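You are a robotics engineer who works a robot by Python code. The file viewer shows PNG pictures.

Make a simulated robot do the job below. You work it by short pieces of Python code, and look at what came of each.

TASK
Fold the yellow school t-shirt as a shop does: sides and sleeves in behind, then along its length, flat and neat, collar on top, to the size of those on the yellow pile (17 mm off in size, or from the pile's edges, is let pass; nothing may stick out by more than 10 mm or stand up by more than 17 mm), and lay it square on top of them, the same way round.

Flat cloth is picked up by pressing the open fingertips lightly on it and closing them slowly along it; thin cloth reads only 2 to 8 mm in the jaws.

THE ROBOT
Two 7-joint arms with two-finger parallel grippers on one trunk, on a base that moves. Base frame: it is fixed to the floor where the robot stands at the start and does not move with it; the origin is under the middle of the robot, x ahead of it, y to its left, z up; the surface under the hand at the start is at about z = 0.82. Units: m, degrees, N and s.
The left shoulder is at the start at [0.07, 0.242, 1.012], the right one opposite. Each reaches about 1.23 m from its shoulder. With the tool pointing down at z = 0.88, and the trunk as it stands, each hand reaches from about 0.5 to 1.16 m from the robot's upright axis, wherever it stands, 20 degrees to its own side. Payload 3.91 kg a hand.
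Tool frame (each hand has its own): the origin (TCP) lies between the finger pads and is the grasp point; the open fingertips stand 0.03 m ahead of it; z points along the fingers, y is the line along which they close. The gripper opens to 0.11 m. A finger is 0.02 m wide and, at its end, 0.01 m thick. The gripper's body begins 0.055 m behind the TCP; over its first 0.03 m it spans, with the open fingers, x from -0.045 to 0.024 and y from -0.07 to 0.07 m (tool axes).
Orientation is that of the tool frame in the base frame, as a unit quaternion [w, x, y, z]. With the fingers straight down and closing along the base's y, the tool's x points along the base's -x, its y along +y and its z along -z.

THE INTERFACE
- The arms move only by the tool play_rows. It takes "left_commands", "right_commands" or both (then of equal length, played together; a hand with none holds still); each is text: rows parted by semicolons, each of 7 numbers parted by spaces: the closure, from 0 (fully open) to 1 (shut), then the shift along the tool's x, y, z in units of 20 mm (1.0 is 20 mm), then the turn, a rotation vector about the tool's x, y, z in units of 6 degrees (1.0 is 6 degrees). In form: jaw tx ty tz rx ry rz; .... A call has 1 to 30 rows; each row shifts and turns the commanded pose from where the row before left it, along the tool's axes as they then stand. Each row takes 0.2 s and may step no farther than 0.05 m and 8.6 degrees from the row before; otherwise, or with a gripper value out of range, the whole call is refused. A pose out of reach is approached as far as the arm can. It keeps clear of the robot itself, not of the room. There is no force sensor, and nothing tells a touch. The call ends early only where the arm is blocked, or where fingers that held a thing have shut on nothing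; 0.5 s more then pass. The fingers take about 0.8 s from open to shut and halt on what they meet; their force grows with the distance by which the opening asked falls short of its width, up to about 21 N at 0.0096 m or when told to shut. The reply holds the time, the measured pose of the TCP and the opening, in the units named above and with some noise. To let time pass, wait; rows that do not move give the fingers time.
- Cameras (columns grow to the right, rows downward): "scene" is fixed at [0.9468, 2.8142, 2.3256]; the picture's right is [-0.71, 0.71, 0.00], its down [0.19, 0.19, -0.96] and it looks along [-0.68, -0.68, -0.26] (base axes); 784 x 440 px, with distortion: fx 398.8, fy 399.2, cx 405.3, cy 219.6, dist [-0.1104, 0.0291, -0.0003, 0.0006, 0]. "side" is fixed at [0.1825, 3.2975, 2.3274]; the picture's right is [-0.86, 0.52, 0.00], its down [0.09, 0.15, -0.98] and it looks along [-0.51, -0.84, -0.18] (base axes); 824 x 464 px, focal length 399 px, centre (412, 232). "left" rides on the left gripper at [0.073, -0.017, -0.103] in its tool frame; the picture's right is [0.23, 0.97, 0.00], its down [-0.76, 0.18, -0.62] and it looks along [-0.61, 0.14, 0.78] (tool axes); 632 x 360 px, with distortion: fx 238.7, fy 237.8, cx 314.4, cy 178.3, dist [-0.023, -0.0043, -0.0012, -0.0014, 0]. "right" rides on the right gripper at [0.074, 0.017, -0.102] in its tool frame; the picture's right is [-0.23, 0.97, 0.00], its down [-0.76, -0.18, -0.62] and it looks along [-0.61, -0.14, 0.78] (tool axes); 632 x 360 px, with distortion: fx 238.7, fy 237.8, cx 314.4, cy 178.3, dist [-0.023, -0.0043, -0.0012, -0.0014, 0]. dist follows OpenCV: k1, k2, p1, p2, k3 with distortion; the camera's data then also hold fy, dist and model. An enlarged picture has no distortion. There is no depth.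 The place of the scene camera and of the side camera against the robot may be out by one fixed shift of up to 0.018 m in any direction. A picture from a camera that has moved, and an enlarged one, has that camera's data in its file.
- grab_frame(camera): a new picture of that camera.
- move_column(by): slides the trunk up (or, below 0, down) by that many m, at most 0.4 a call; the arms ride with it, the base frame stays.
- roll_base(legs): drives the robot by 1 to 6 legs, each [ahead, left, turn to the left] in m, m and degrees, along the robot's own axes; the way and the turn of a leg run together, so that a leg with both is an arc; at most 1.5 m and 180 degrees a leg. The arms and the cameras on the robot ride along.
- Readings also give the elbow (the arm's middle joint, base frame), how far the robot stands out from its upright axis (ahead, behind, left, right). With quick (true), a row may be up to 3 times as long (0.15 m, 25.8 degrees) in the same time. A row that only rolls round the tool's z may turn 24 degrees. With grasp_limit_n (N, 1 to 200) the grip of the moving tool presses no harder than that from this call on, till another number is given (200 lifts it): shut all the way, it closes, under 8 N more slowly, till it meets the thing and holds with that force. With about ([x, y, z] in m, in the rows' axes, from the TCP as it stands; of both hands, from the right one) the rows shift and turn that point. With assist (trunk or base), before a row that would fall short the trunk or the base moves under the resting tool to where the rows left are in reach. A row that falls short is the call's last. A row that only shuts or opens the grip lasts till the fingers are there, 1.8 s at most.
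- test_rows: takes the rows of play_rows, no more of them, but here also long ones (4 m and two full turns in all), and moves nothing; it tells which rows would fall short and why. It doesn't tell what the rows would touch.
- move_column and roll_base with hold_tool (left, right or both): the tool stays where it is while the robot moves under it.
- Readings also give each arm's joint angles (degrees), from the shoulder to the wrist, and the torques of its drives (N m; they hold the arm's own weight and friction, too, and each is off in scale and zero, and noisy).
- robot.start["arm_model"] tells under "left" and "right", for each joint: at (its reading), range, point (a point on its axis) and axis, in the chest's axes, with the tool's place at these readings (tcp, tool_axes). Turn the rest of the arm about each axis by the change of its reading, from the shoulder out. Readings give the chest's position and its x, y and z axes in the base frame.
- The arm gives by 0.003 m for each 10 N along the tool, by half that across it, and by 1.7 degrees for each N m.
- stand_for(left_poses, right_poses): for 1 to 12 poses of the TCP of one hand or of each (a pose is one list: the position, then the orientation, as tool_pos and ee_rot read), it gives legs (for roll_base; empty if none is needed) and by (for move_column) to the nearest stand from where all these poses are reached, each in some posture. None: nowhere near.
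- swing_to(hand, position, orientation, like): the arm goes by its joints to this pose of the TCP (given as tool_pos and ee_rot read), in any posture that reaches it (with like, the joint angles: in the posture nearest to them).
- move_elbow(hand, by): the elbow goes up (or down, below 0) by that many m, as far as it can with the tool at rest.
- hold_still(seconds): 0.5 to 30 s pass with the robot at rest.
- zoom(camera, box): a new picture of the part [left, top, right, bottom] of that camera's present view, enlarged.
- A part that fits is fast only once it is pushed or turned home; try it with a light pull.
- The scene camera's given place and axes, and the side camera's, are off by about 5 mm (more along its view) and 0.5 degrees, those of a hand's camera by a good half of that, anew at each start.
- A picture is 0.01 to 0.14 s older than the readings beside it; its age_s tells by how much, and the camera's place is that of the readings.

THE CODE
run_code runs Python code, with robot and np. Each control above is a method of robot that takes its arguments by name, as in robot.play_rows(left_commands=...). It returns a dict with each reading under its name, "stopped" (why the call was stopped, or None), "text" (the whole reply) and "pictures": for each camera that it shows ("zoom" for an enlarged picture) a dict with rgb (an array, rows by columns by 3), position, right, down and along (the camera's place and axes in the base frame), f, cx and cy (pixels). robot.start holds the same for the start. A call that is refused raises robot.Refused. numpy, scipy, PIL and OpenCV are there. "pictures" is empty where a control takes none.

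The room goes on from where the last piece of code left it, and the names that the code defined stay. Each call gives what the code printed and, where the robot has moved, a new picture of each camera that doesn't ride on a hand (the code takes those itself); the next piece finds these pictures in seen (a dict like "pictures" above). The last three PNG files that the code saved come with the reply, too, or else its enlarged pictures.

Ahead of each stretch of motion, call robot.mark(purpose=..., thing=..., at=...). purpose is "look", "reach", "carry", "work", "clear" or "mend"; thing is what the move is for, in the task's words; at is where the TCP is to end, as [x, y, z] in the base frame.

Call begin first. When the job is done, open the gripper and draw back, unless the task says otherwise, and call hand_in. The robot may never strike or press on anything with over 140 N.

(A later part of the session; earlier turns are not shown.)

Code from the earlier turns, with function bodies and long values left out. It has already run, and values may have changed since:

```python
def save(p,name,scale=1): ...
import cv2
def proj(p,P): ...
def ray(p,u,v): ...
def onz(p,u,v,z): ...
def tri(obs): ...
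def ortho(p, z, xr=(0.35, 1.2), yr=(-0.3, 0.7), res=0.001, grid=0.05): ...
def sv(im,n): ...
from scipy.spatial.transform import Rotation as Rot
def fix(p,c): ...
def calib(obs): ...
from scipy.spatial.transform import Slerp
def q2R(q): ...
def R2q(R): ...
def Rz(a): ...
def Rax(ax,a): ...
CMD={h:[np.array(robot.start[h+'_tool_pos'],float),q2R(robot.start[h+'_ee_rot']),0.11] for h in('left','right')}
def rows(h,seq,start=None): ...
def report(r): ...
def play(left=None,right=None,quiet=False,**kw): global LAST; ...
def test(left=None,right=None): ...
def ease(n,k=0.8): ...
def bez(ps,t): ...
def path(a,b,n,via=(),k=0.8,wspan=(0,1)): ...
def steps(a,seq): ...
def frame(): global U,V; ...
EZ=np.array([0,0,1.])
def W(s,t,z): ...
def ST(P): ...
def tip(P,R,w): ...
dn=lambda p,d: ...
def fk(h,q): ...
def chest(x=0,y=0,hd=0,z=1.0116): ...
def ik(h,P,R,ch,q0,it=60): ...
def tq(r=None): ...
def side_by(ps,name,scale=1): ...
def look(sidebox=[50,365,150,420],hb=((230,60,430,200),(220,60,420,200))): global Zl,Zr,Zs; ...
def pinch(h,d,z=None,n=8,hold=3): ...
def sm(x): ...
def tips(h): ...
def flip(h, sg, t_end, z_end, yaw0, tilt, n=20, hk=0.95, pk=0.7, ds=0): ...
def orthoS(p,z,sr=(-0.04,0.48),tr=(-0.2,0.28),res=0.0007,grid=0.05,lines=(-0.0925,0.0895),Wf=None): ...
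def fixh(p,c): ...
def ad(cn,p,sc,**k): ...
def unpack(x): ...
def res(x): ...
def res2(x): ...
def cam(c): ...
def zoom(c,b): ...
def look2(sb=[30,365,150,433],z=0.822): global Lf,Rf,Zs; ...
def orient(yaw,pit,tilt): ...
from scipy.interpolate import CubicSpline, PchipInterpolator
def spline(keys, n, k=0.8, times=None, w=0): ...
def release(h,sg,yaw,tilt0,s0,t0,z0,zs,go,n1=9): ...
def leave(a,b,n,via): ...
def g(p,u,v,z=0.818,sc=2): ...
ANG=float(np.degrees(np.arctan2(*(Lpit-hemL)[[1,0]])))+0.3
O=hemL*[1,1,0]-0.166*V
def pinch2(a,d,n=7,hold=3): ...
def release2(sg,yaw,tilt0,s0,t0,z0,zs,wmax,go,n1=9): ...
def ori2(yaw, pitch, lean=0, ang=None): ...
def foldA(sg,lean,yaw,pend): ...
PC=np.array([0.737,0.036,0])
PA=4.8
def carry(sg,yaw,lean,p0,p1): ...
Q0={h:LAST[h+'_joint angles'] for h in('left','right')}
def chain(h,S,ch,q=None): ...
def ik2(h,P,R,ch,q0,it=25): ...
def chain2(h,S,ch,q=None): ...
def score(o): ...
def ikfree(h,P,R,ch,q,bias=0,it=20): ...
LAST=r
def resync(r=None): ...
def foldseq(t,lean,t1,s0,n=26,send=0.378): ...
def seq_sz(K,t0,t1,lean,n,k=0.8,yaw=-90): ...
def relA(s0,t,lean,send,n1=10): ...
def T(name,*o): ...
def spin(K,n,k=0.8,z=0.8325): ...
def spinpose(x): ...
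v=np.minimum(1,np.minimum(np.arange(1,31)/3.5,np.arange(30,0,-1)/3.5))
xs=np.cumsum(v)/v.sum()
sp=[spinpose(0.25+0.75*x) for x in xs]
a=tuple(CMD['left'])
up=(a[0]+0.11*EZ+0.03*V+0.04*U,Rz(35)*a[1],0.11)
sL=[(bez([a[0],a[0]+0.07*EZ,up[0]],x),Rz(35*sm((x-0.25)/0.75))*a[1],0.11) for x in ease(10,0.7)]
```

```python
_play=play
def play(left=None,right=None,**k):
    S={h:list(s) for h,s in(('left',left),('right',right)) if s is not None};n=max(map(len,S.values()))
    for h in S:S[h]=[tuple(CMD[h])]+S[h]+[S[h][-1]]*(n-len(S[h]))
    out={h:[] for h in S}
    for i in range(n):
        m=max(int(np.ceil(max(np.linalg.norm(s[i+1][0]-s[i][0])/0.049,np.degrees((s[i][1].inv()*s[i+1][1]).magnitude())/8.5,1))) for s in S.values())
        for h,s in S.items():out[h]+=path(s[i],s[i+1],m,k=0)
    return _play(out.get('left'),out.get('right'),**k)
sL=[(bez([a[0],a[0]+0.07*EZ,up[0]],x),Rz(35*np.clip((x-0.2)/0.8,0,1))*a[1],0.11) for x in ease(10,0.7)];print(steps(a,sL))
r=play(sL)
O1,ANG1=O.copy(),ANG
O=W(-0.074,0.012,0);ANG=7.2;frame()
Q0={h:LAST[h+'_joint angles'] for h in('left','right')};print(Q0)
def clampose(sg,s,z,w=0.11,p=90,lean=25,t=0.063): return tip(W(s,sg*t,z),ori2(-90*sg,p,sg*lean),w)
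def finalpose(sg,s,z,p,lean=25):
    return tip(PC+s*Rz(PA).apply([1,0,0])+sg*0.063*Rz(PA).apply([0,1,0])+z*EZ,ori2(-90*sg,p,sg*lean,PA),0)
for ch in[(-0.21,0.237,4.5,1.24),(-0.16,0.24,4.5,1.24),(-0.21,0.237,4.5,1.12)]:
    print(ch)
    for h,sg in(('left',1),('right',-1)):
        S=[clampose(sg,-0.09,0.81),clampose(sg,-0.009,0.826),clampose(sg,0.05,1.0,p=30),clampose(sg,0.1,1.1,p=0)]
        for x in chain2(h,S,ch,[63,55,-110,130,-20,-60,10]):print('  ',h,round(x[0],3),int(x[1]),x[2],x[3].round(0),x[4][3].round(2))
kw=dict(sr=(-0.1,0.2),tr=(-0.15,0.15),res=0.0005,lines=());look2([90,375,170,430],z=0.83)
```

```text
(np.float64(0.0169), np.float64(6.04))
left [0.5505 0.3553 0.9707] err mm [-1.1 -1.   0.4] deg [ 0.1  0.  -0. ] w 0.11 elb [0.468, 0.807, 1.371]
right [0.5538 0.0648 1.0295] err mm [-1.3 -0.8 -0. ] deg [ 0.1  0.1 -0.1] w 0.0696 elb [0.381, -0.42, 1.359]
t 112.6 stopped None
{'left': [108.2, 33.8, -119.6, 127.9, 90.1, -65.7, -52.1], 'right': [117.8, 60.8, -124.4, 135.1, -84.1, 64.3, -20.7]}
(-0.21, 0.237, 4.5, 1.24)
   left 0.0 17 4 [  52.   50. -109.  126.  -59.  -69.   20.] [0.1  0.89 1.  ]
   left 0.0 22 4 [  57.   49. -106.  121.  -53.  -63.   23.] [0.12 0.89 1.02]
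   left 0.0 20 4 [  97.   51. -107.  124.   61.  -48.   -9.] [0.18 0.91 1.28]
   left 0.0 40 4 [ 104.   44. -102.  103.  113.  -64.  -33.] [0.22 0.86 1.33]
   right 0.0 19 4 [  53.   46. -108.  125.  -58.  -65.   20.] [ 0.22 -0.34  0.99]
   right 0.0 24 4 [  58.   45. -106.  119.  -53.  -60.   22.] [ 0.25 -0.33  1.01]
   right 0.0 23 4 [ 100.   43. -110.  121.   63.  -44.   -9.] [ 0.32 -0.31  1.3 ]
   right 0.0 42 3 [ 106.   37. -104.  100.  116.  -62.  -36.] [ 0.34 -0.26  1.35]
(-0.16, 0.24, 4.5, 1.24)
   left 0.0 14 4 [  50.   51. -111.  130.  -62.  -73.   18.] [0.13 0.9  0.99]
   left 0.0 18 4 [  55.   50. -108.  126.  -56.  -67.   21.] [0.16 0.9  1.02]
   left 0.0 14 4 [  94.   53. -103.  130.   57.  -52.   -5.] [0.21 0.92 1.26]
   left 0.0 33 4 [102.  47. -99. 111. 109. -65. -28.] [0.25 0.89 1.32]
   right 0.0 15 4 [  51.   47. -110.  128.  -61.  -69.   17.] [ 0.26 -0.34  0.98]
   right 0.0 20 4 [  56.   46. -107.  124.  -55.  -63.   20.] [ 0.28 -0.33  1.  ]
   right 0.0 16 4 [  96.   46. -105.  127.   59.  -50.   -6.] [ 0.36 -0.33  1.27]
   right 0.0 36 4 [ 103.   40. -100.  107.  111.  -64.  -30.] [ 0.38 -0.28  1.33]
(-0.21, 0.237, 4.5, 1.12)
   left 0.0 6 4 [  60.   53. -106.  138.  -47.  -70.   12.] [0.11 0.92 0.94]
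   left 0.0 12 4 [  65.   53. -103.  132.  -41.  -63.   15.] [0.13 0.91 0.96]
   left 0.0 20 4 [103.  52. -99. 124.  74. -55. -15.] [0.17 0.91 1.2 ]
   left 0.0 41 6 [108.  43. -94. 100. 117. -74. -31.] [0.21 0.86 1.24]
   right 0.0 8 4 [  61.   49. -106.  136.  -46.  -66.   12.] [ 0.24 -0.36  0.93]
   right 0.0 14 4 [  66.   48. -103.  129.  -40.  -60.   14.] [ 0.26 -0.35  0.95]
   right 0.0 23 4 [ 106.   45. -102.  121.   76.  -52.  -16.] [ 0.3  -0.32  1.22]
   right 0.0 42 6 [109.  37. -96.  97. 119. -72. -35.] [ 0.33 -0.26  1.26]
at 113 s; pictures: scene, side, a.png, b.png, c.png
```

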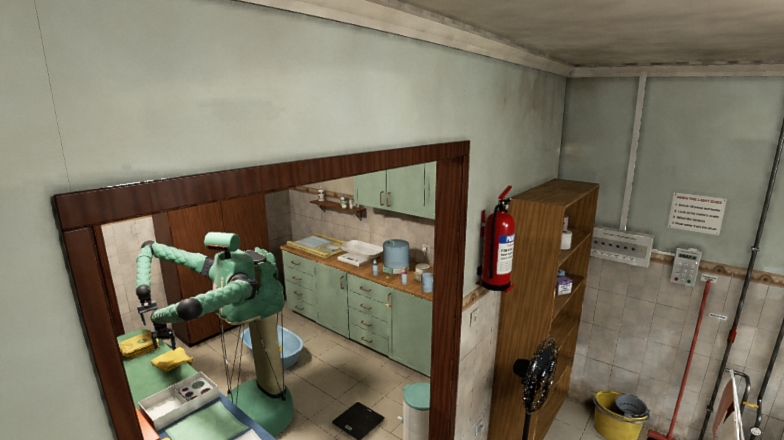

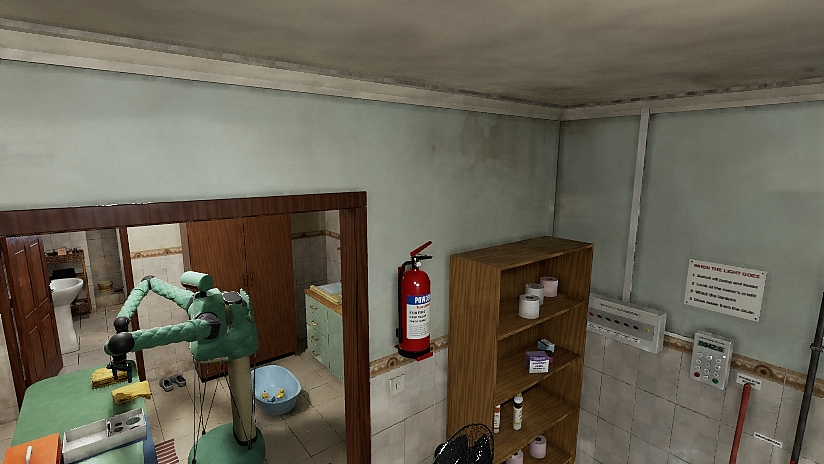

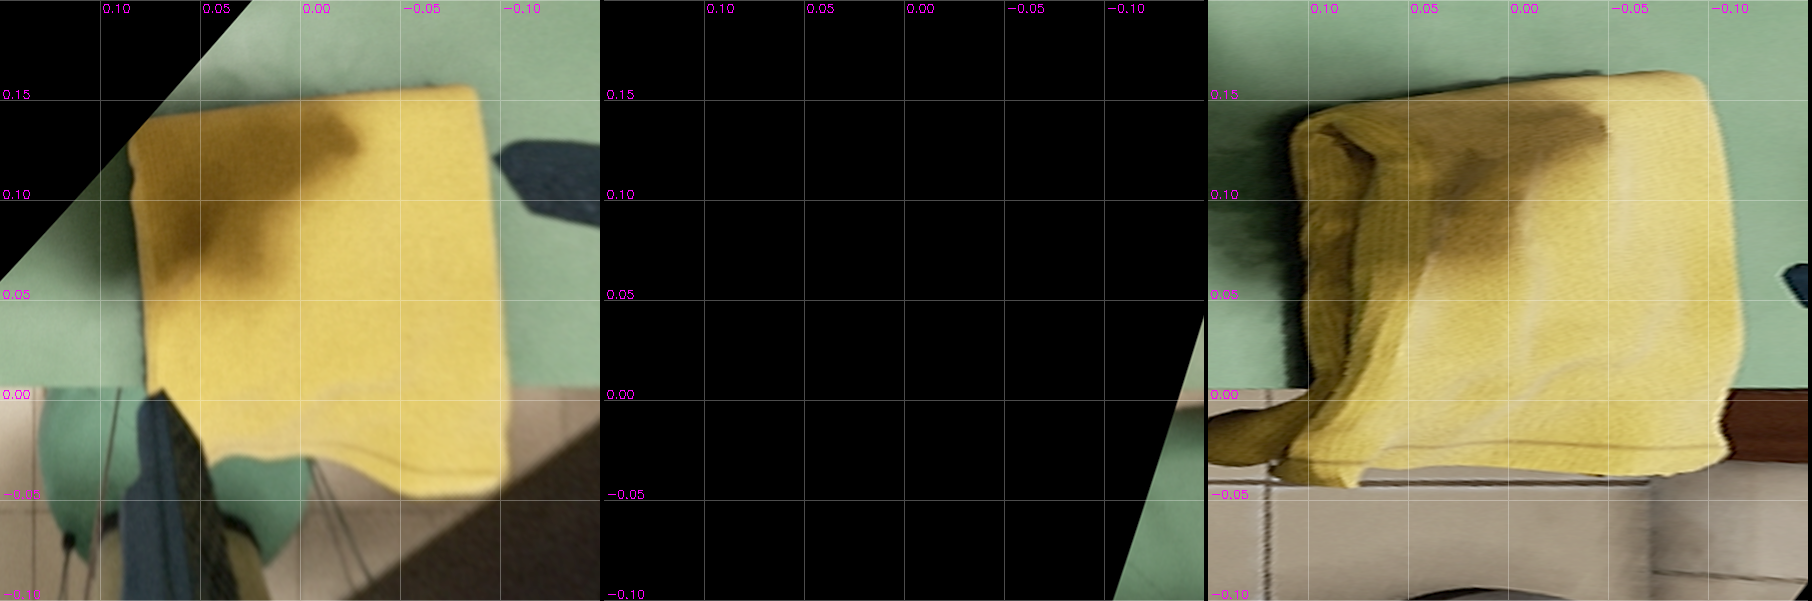

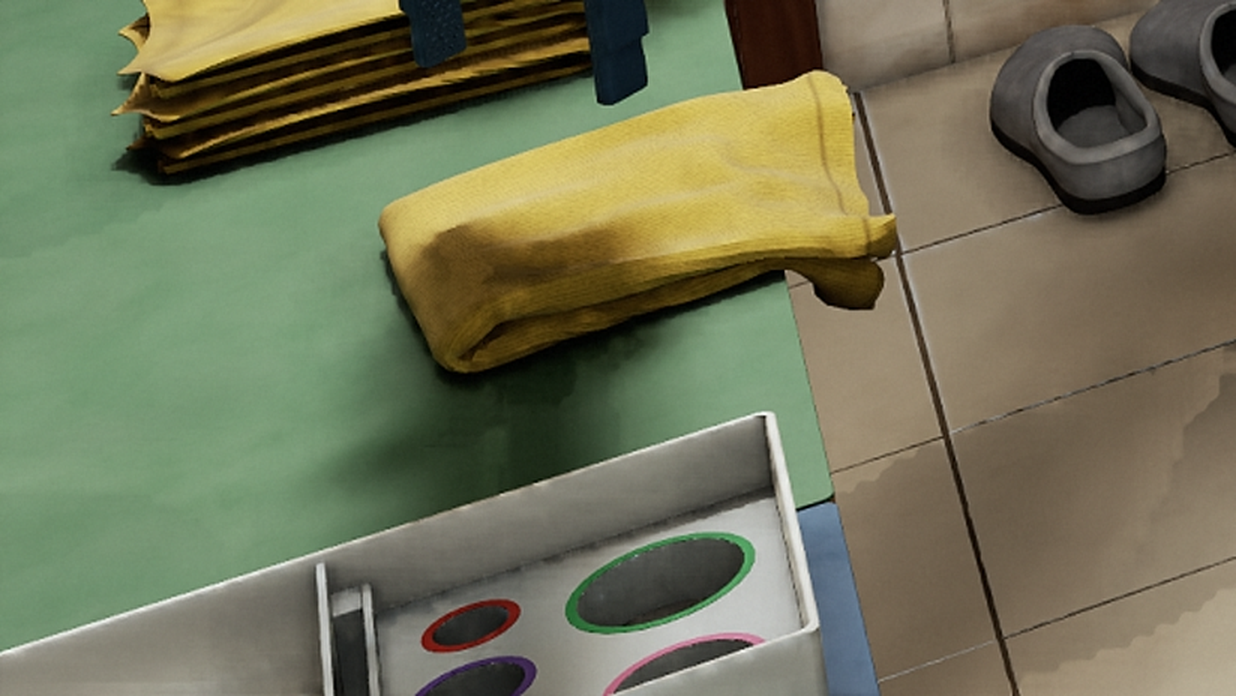

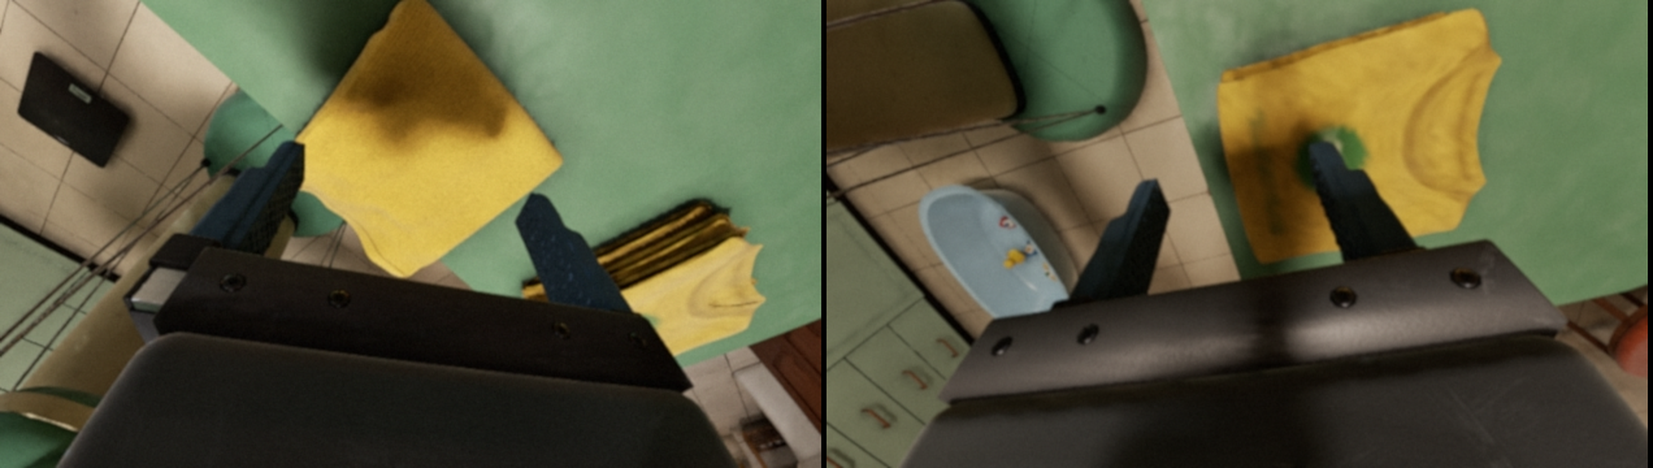

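```python
O=W(0.002,-0.008,0);frame()
robot.mark(purpose='reach',thing='folded yellow t-shirt, collar end',at=list(clampose(1,-0.009,0.826)[0]))
r=robot.roll_base(legs=[[-0.17,0,0]]);LAST=r;resync();print(r['robot x, y, heading'],r['stopped'],r['left_tool_pos'],r['right_tool_pos'],r['chest position'])
BX=r['robot x, y, heading'];ch=(BX[0],BX[1],BX[2],r['chest position'][2])
def pre(sg,d,z): 
    c=clampose(sg,-0.009,z);return (c[0]-d*c[1].apply([0,0,1]),c[1],0.11)
preL=pre(1,0.10,0.815);preR=pre(-1,0.10,0.815)
sL=path(CMD['left'],preL,22,via=[W(-0.13,0.11,0.97)],k=0.6);print(steps(CMD['left'],sL));print(test(sL)['text'])
qR=chain2('right',[preR],ch,[53,46,-108,125,-58,-65,20])[0];print(qR[:4],preR[0])
# the joint-space way of the right arm, in the model
q0=np.array(r['right_joint angles']);C=chest(*ch)
for x in np.linspace(0,1,9):
    p,Rm_,Ps,_=fk('right',q0+(qR[3]-q0)*x);P=C[1]@(p+Rm_[:,2]*0.03)+C[0];print(round(x,2),ST(P).round(3),P[2].round(3),(C[1]@Ps[5]+C[0]).round(2))
```

```text
[-0.1801, 0.2345, 4.4] None [0.3799, 0.3405, 0.9708] [0.3824, 0.05, 1.0295] [-0.1681, 0.237, 1.2418]
(np.float64(0.0126), np.float64(5.72))
left hand would fall short: row 11, 12, 13, 14, 15 (row 11: joint 4 at its end (1 is at the shoulder); short by 0.01 m and 5.0 degrees; another posture of the arm reaches the last pose; with assist the robot looks for a place from which the rows are in reach)
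(np.float64(1.382532973314154e-10), np.float64(15.415514992179169), 4, array([  52.11935732,   52.07233492, -110.14875375,  128.58448501,
        -62.4235139 ,  -64.62846951,   21.46777085])) [0.35507983 0.17637461 0.815     ]
0.0 [-0.126 -0.244] 1.003 [0.37 0.01 1.22]
0.12 [-0.13  -0.177] 0.968 [0.37 0.02 1.17]
0.25 [-0.132 -0.118] 0.947 [0.37 0.03 1.11]
0.38 [-0.128 -0.072] 0.934 [0.36 0.04 1.06]
0.5 [-0.119 -0.043] 0.924 [0.34 0.05 1.  ]
0.62 [-0.106 -0.033] 0.911 [0.31 0.05 0.95]
0.75 [-0.094 -0.041] 0.889 [0.28 0.06 0.9 ]
0.88 [-0.089 -0.067] 0.857 [0.24 0.07 0.86]
1.0 [-0.1   -0.105] 0.815 [0.19 0.08 0.81]
at 115 s; pictures: scene, side
```

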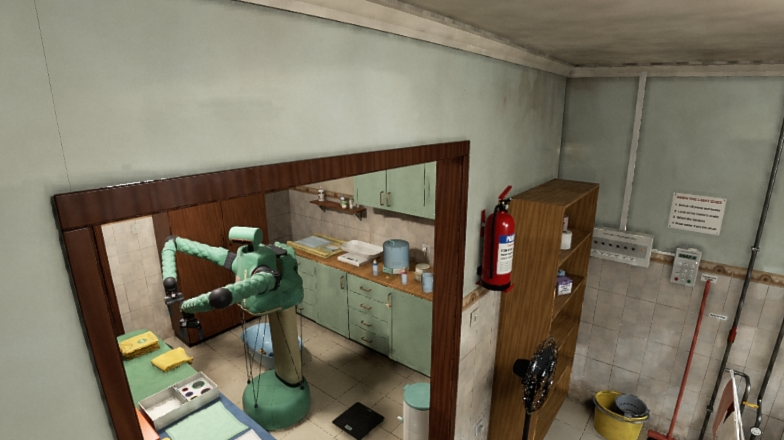

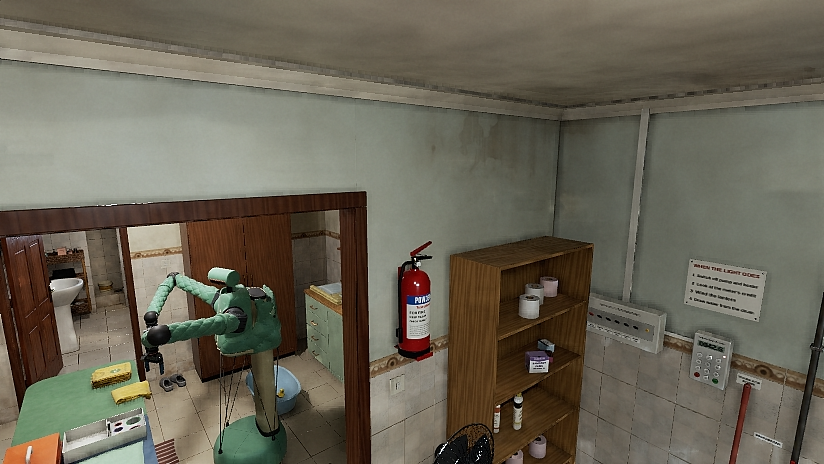

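```python
qL=chain2('left',[preL],ch,[53,46,-108,125,-58,-65,20])[0];print(qL[:4])
q0=np.array(r['left_joint angles'])
for x in np.linspace(0,1,9):
    p,Rm_,Ps,_=fk('left',q0+(qL[3]-q0)*x);Rw=C[1]@Rm_;Pw=C[1]@p+C[0]
    pts_=np.array([Pw+Rw@np.array(v) for v in[(0,0.06,0.03),(0,-0.06,0.03),(0.09,0,-0.1),(-0.045,0.07,-0.06),(-0.045,-0.07,-0.06)]])
    st=np.array([ST(p_) for p_ in pts_]);print(round(x,2),'max s',st[:,0].max().round(3),'min t',st[:,1].min().round(3),'min z',pts_[:,2].min().round(3),(C[1]@Ps[3]+C[0]).round(2))
q0=np.array(r['right_joint angles'])
for x in np.linspace(0,1,9):
    p,Rm_,Ps,_=fk('right',q0+(qR[3]-q0)*x);Rw=C[1]@Rm_;Pw=C[1]@p+C[0]
    pts_=np.array([Pw+Rw@np.array(v) for v in[(0,0.045,0.03),(0,-0.045,0.03),(0.09,0,-0.1),(-0.045,0.07,-0.06),(-0.045,-0.07,-0.06)]])
    st=np.array([ST(p_) for p_ in pts_]);print(round(x,2),'max s',st[:,0].max().round(3),'max t',st[:,1].max().round(3),'min z',pts_[:,2].min().round(3))
```

```text
(np.float64(1.357469708169259e-10), np.float64(13.902491798667455), 4, array([  50.17007783,   55.33353761, -109.96887794,  130.0975082 ,
        -63.25167849,  -69.05926064,   21.78283146]))
0.0 max s -0.019 min t -0.043 min z 0.944 [0.3  0.79 1.37]
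0.12 max s -0.013 min t -0.031 min z 0.889 [0.3  0.81 1.31]
0.25 max s 0.007 min t -0.019 min z 0.841 [0.29 0.83 1.25]
0.38 max s 0.025 min t -0.005 min z 0.802 [0.27 0.85 1.2 ]
0.5 max s 0.029 min t 0.012 min z 0.773 [0.24 0.87 1.15]
0.62 max s 0.019 min t 0.032 min z 0.755 [0.21 0.88 1.11]
0.75 max s -0.006 min t 0.054 min z 0.746 [0.17 0.9  1.07]
0.88 max s -0.046 min t 0.078 min z 0.747 [0.13 0.91 1.04]
1.0 max s -0.1 min t 0.103 min z 0.745 [0.09 0.92 1.02]
0.0 max s -0.06 max t -0.178 min z 1.003
0.12 max s -0.069 max t -0.155 min z 0.964
0.25 max s -0.084 max t -0.105 min z 0.935
0.38 max s -0.087 max t -0.056 min z 0.915
0.5 max s -0.081 max t -0.026 min z 0.881
0.62 max s -0.083 max t -0.017 min z 0.845
0.75 max s -0.08 max t -0.029 min z 0.812
0.88 max s -0.083 max t -0.06 min z 0.779
1.0 max s -0.1 max t -0.103 min z 0.745
at 115 s; pictures: none, as the robot has not moved
```

```python
def wristpath(a,b,n,via,pw=1.0,k=0.6):
    wa=a[0]-0.19*a[1].apply([0,0,1]);wb=b[0]-0.19*b[1].apply([0,0,1]);sl=Slerp([0,1],Rot.concatenate([a[1],b[1]]));out=[]
    for x in ease(n,k):
        R=sl(min(1,x**pw));out.append((bez([wa,*via,wb],x)+0.19*R.apply([0,0,1]),R,a[2]+(b[2]-a[2])*x))
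    return out
def hull(s,hw=0.06):
    pts_=np.array([s[0]+s[1].apply(v) for v in[(0,hw,0.03),(0,-hw,0.03),(0.09,0,-0.1),(-0.045,0.07,-0.06),(-0.045,-0.07,-0.06)]])
    return pts_
sL=wristpath(tuple(CMD['left']),preL,22,[[0.25,0.53,0.98]],1.25)
for s_ in sL[1::2]:
    P=hull(s_);st=np.array([ST(p_) for p_ in P]);low=P[:,2]<0.89;print(st[low,0].max().round(3) if low.any() else None,end=' ')
print(steps(CMD['left'],sL));t=test(sL)['text'];print(t)
ok=all((lambda P:all(ST(p_)[0]<-0.075 or p_[2]>0.89 for p_ in P))(hull(s_)) for s_ in sL)
if t.startswith('every') and ok:
    r=play(sL)
    r=robot.swing_to(hand='right',position=[float(x) for x in preR[0]],orientation=R2q(preR[1]),like=[float(x) for x in qR[3]]);LAST=r
    CMD['right']=[preR[0],preR[1],CMD['right'][2]];report(r);print(r['left_joint angles'],r['right_joint angles'])
    Lf=cam('left');Rf=cam('right');side_by([Lf,Rf],'a.png',1.4);save(zoom('side',[100,365,190,430]),'b.png',1.5)
```

```text
None None -0.051 -0.048 -0.045 -0.045 -0.049 -0.059 -0.073 -0.088 -0.1 (np.float64(0.0169), np.float64(6.18))
every row is in reach
at 115 s; pictures: scene, side
```

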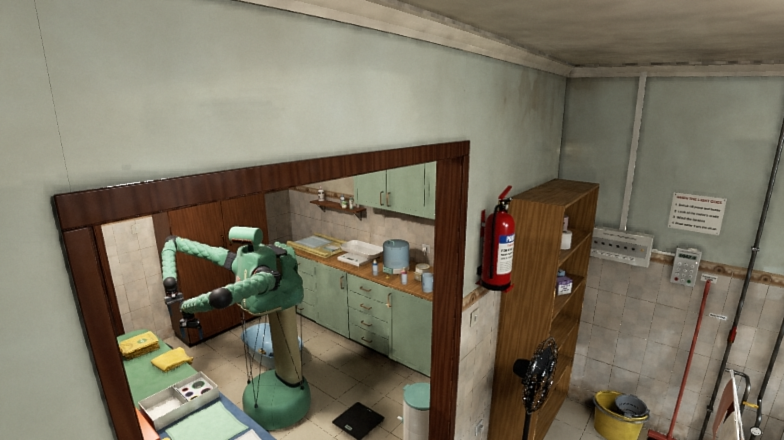

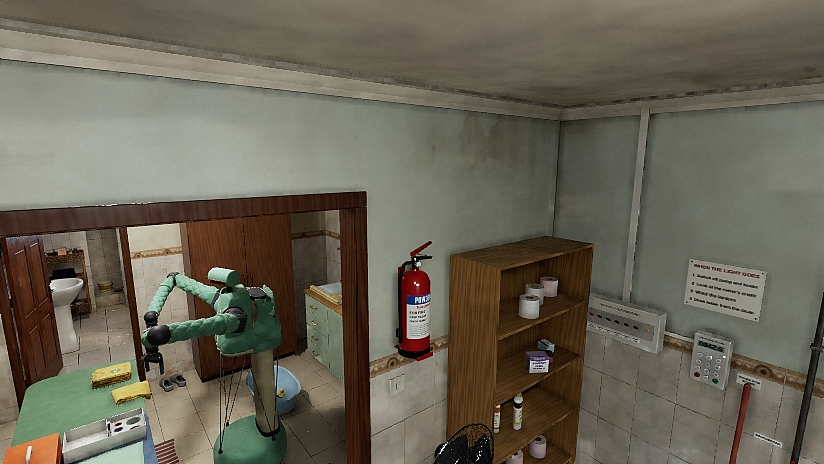

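```python
for via,pw in[([0.19,0.55,0.97],1.3),([0.17,0.58,0.96],1.3),([0.18,0.56,0.94],1.5)]:
    sL=wristpath(tuple(CMD['left']),preL,22,[via],pw)
    mx=max(max([ST(p_)[0] for p_ in hull(s_) if p_[2]<0.885]+[-1]) for s_ in sL);t=test(sL)['text'];print(via,round(mx,3),t[:120])
    if mx<-0.068 and t.startswith('every'):
        r=play(sL)
        r=robot.swing_to(hand='right',position=[float(x) for x in preR[0]],orientation=R2q(preR[1]),like=[float(x) for x in qR[3]]);LAST=r
        CMD['right']=[preR[0],preR[1],CMD['right'][2]];report(r);print(r['left_joint angles'],r['right_joint angles'])
        Lf=cam('left');Rf=cam('right');side_by([Lf,Rf],'a.png',1.4);save(zoom('side',[100,365,190,430]),'b.png',1.5);break
```

```text
[0.19, 0.55, 0.97] -0.073 every row is in reach
left [0.3235 0.4097 0.8165] err mm [-2.  -0.7  1.5] deg [-0.1  0.2 -0.2] w 0.11 elb [0.089, 0.927, 1.016]
right [0.3823 0.0501 1.0298] err mm [-1.3 -0.9  1.3] deg [0. 0. 0.] w 0.0696 elb [0.207, -0.435, 1.359]
t 119.4 stopped None
left [0.3239 0.4093 0.8162] err mm [-1.6 -1.1  1.2] deg [-0.   0.1 -0.2] w 0.11 elb [0.093, 0.926, 1.018]
right [0.355  0.1772 0.8153] err mm [-0.1  0.8  0.3] deg [-0.  -0.   0.2] w 0.0696 elb [0.19, -0.391, 1.0]
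t 124.4 stopped None
[50.9, 54.8, -111.7, 131.0, -63.5, -70.6, 21.3] [47.8, 53.5, -105.9, 129.3, -63.8, -62.3, 20.1]
at 124 s; pictures: scene, side, a.png, b.png
```

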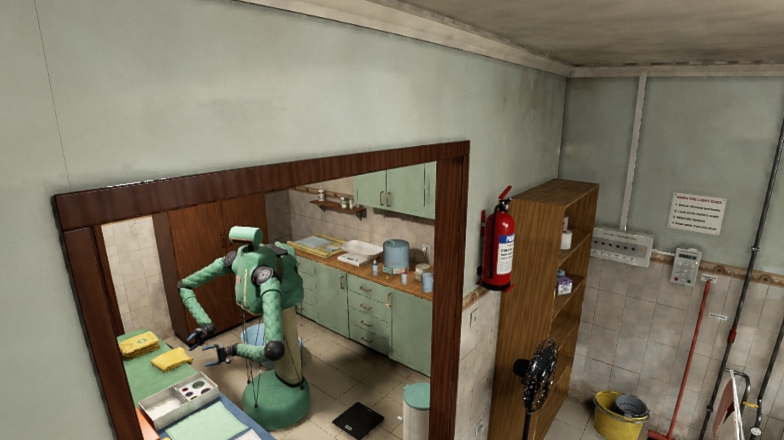

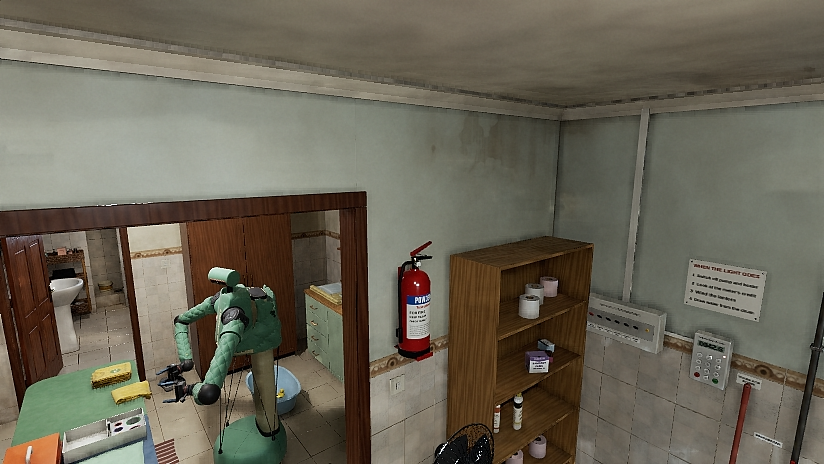

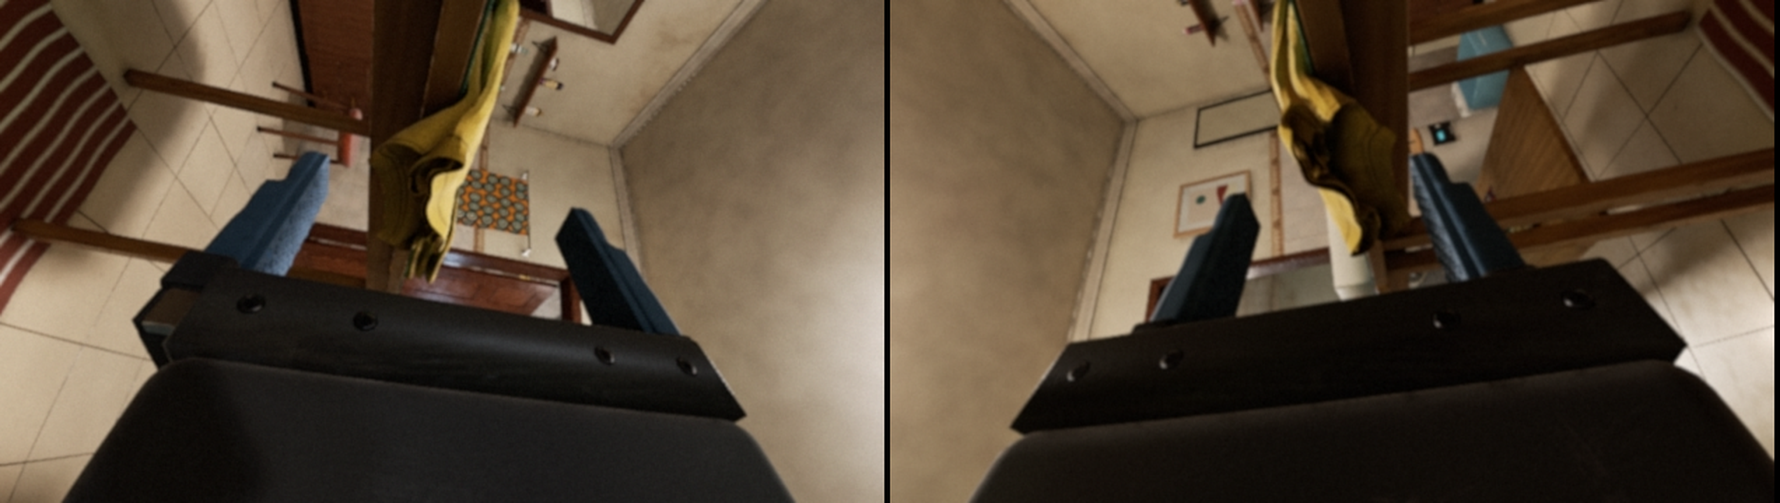

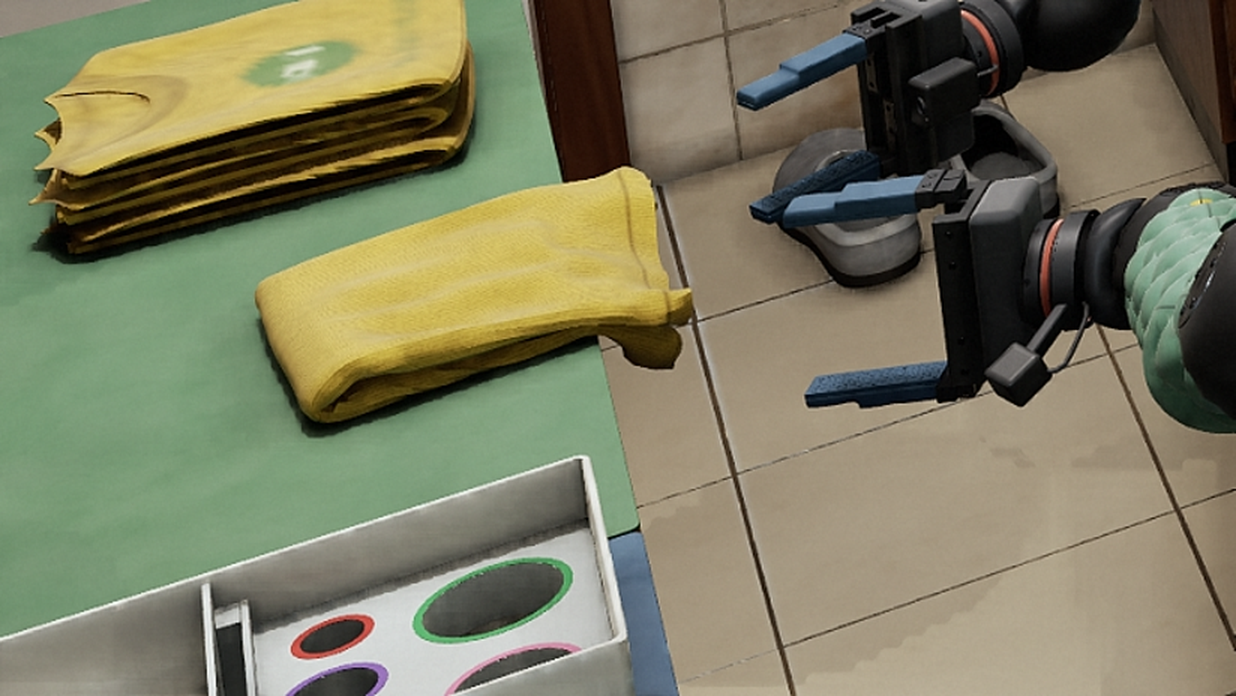

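```python
Zl=zoom('left',[220,30,420,220]);Zr=zoom('right',[230,30,430,220])
def upright(p,target,f=1100,Wd=800,H=600):
    al=np.asarray(target)-p['position'];al/=np.linalg.norm(al);rt=np.cross(al,EZ);rt/=np.linalg.norm(rt);dw=np.cross(al,rt)
    u,v=np.meshgrid(np.arange(Wd),np.arange(H));D=al+((u-Wd/2)/f)[...,None]*rt+((v-H/2)/f)[...,None]*dw
    uv=proj(p,p['position']+D).astype(np.float32);im=cv2.remap(np.ascontiguousarray(p['rgb']).astype(np.uint8),uv[...,0],uv[...,1],cv2.INTER_CUBIC)
    im=(255*(im/255.)**0.65).astype(np.uint8)
    return dict(rgb=im,position=p['position'],right=rt,down=dw,along=al,f=f,cx=Wd/2,cy=H/2)
UL=upright(Zl,W(-0.03,0.02,0.81),1250);UR=upright(Zr,W(-0.03,-0.02,0.81),1250)
save(UL,'a.png',1.5);save(UR,'b.png',1.5)
```

```text
at 124 s; pictures: a.png, b.png
```

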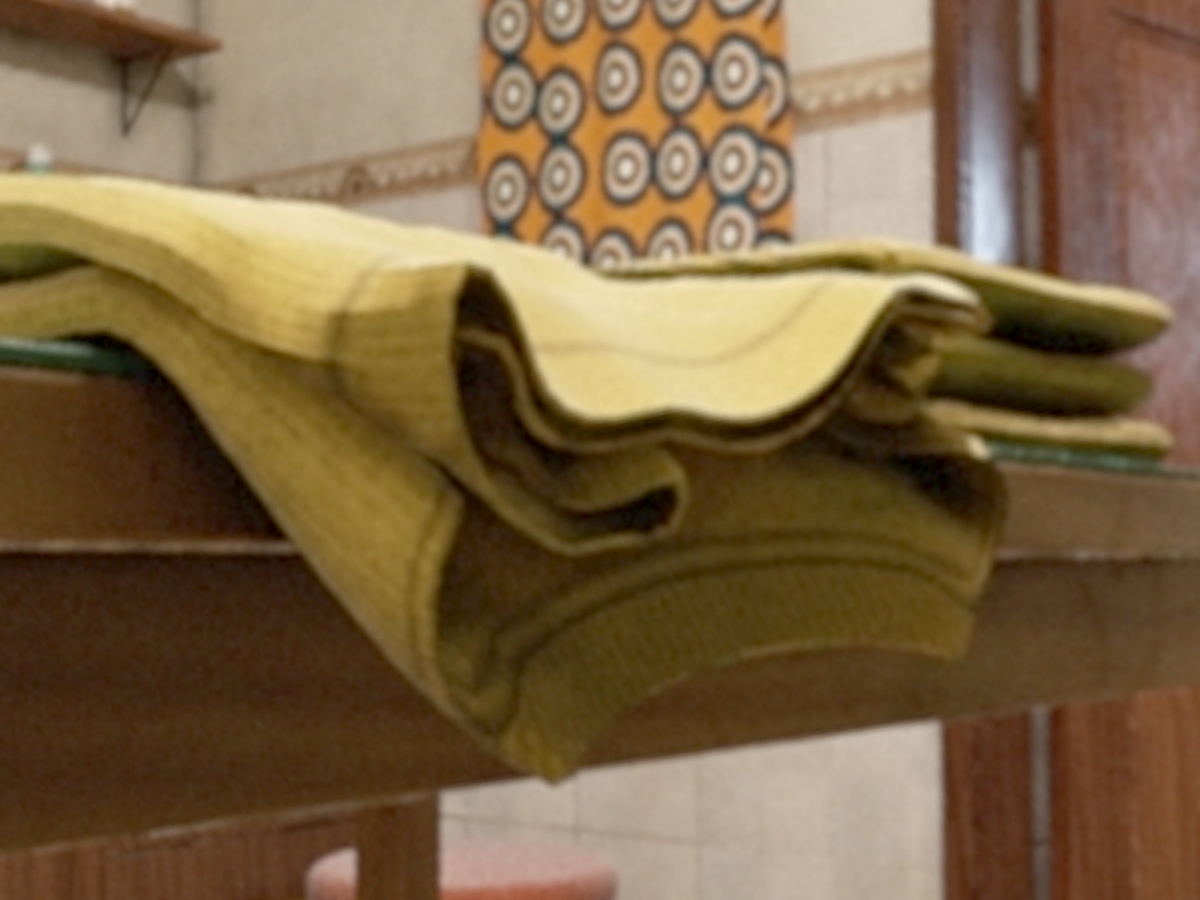

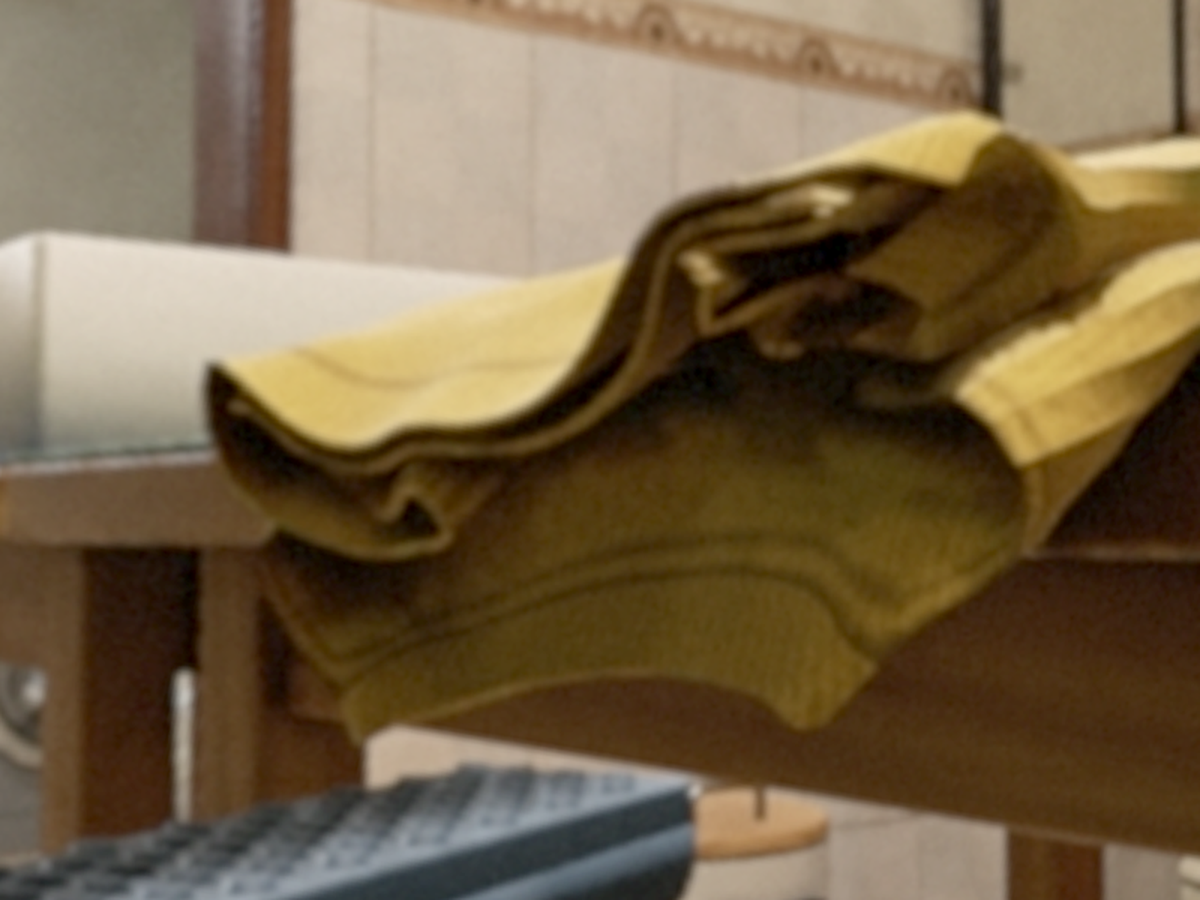

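```python
for n,a_,b_ in[('colL',(555,783),(360,742)),('colR',(962,657),(808,730)),('hemLtop',(470,265),(212,362)),('hemRtop',(970,295),(1000,135)),('shL',(440,600),(262,560)),('shR',(1003,490),(1025,470)),('neckL',(505,738),(342,690)),('neckR',(975,612),(880,660)),('hem mid',(670,410),(405,430)),('flapL',(675,525),(448,545))]:
    T(n,(UL,*a_,1.5),(UR,*b_,1.5))
def onplane(p,u,v,s):
    o,d=ray(p,u,v);k=(s-(o-O)@U)/(d@U);P=o+k*d;return ST(P).round(4),round(P[2],4)
print('edge top L',onplane(UL,20/1.5,340/1.5,0),onplane(UL,1100/1.5,445/1.5,0),'bottom',onplane(UL,20/1.5,548/1.5,0))
print('edge top R',onplane(UR,20/1.5,463/1.5,0),'bottom',onplane(UR,1150/1.5,555/1.5,0))
```

```text
colL [-0.035  0.036] 0.766 [0.0002, 0.0002]
colR [-0.0391 -0.0704] 0.7776 [0.0007, 0.0006]
hemLtop [-0.0467  0.0661] 0.8278 [0.0006, 0.0005]
hemRtop [-0.0307 -0.091 ] 0.8426 [0.0016, 0.0014]
shL [-0.039   0.0624] 0.7922 [0.0021, 0.0019]
shR [-0.0342 -0.0972] 0.8066 [0.0014, 0.0013]
neckL [-0.0337  0.0444] 0.7729 [0.0005, 0.0004]
neckR [-0.0371 -0.0795] 0.7854 [0.0003, 0.0003]
hem mid [-0.0391  0.0162] 0.8146 [0.0007, 0.0006]
flapL [-0.0355  0.0099] 0.7982 [0.0015, 0.0013]
edge top L (array([-0.   ,  0.093]), np.float64(0.8206)) (array([-0.    , -0.2246]), np.float64(0.824)) bottom (array([-0.    ,  0.0924]), np.float64(0.7961))
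edge top R (array([0.    , 0.2846]), np.float64(0.8173)) bottom (array([-0.    , -0.0871]), np.float64(0.7962))
at 124 s; pictures: none, as the robot has not moved
```

```python
HD=3.0;TC=-0.015
def lowpad(sg,s,z,p,w):
    R=ori2(-90*sg,p,sg*25,ANG+HD);y=R.apply([0,1,0]);y=y*np.sign(y[2])
    return tip(W(s-(0.005 if sg>0 else 0),TC+sg*0.053,z)+y*w/2,R,w)
S={}
for h,sg in(('left',1),('right',-1)):
    e=lowpad(sg,0.002,0.765,105,0.11);d=e[1].apply([0,0,1])
    sl=Slerp([0,1],Rot.concatenate([CMD[h][1],e[1]]));a=CMD[h]
    S[h]=[(bez([a[0],e[0]-0.085*d,e[0]-0.05*d,e[0]],x),sl(min(1,x*1.6)),a[2]+(0.11-a[2])*min(1,x*4)) for x in ease(14,0.8)]
    yl=-sg
    print(h,[(ST(s_[0]+s_[1].apply([0,0,.03]))[0].round(3),min((s_[0]+s_[1].apply([0,k*s_[2]/2,.03]))[2] for k in(1,-1)).round(3)) for s_ in S[h][1::2]])
def closeseq(sg,n=12):
    K=np.array([(0.002,0.765,105,0.11),(-0.009,0.789,101,0.078),(-0.010,0.808,95,0.042),(-0.009,0.820,90,0.010)]);f=PchipInterpolator(np.linspace(0,1,4),K)
    out=[lowpad(sg,*f(x)) for x in ease(n,0.4)];return out+[(out[-1][0],out[-1][1],0)]*2
t=test(S['left']+closeseq(1),S['right']+closeseq(-1))['text'];print(t)
def look3(sb=[100,365,190,430]):
    global UL,UR
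    Zl=zoom('left',[180,20,460,260]);Zr=zoom('right',[180,20,460,260])
    UL=upright(Zl,tips('left')-0.02*V,700);UR=upright(Zr,tips('right')+0.02*V,700);side_by([UL,UR],'a.png',1.1);save(zoom('side',sb),'b.png',1.5)
if t.startswith('every'):
    r=play(S['left'],S['right']);tq();look3([105,372,175,422])
```

```text
left [(np.float64(-0.098), np.float64(0.756)), (np.float64(-0.092), np.float64(0.752)), (np.float64(-0.081), np.float64(0.75)), (np.float64(-0.063), np.float64(0.754)), (np.float64(-0.043), np.float64(0.758)), (np.float64(-0.026), np.float64(0.763)), (np.float64(-0.017), np.float64(0.765))]
right [(np.float64(-0.096), np.float64(0.771)), (np.float64(-0.088), np.float64(0.755)), (np.float64(-0.074), np.float64(0.75)), (np.float64(-0.057), np.float64(0.754)), (np.float64(-0.037), np.float64(0.758)), (np.float64(-0.021), np.float64(0.763)), (np.float64(-0.012), np.float64(0.765))]
every row is in reach
left [0.4148 0.3511 0.8129] err mm [-1.5 -0.8  1.8] deg [-0.   0.3  0.1] w 0.11 elb [0.162, 0.855, 0.973]
right [0.4392 0.2227 0.8114] err mm [0.2 0.3 0.3] deg [ 0.1 -0.1  0. ] w 0.1095 elb [0.234, -0.34, 0.977]
t 127.8 stopped None
[28.08, 7.63, 8.73, 13.05, -0.43, -0.36, -0.22] [29.67, 11.87, 10.95, 12.89, -0.7, -0.88, 0.09]
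at 128 s; pictures: scene, side, a.png, b.png
```

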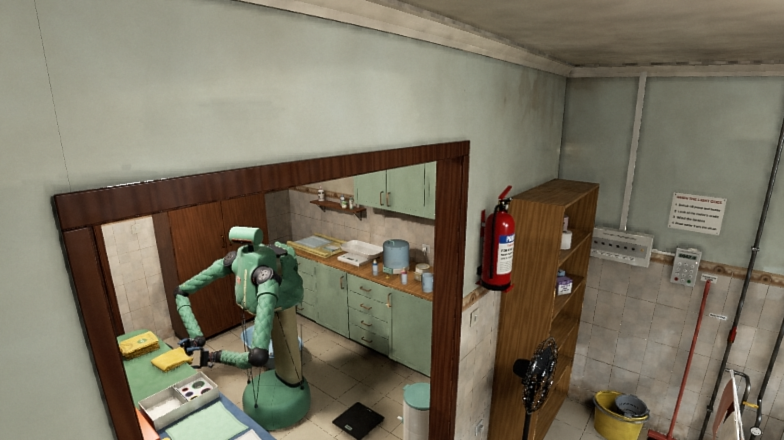

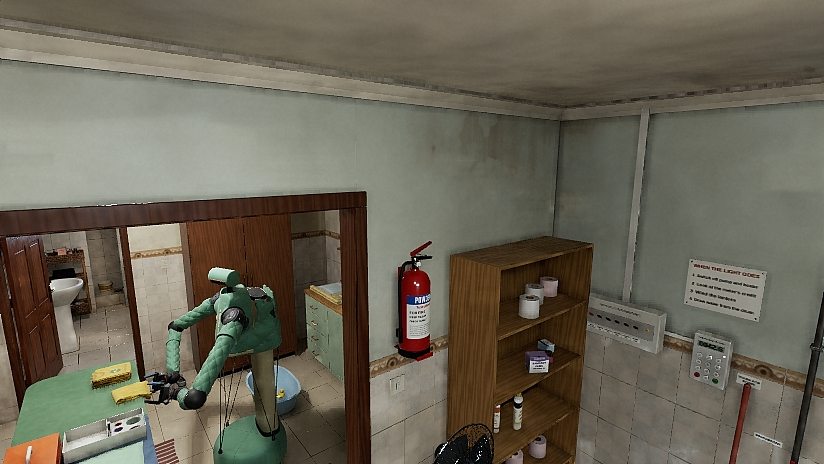

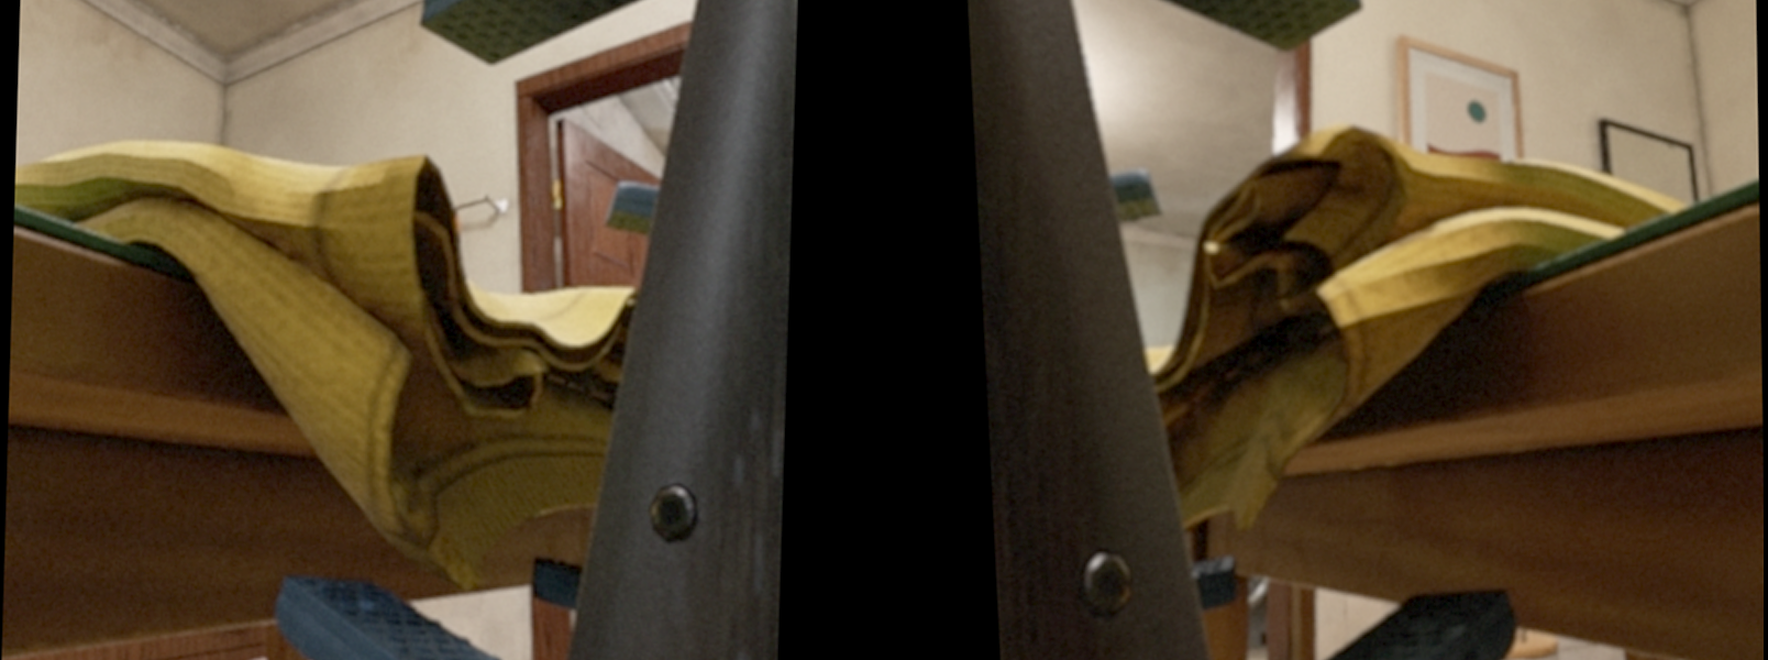

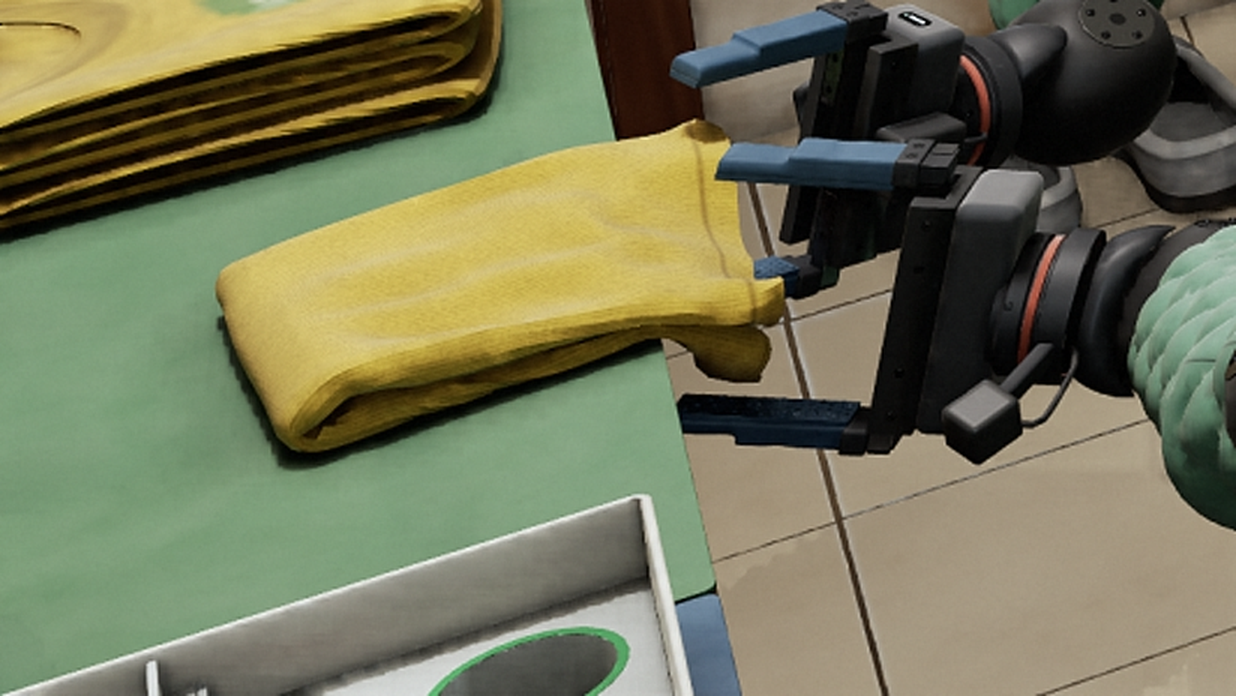

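```python
cL=closeseq(1);cR=closeseq(-1)
robot.mark(purpose='work',thing='folded yellow t-shirt, grip both shoulders with the hem',at=list(cL[-1][0]))
r=play(cL[:8],cR[:8]);look3([105,372,175,422])
```

```text
left [0.4146 0.3516 0.8281] err mm [-1.5 -0.9  1.5] deg [-0.1 -0.1  0.1] w 0.0391 elb [0.161, 0.867, 0.988]
right [0.439  0.2236 0.8274] err mm [0.2 0.6 0.8] deg [ 0.2 -0.  -0.1] w 0.0382 elb [0.237, -0.352, 0.997]
t 129.9 stopped None
at 130 s; pictures: scene, side, a.png, b.png
```

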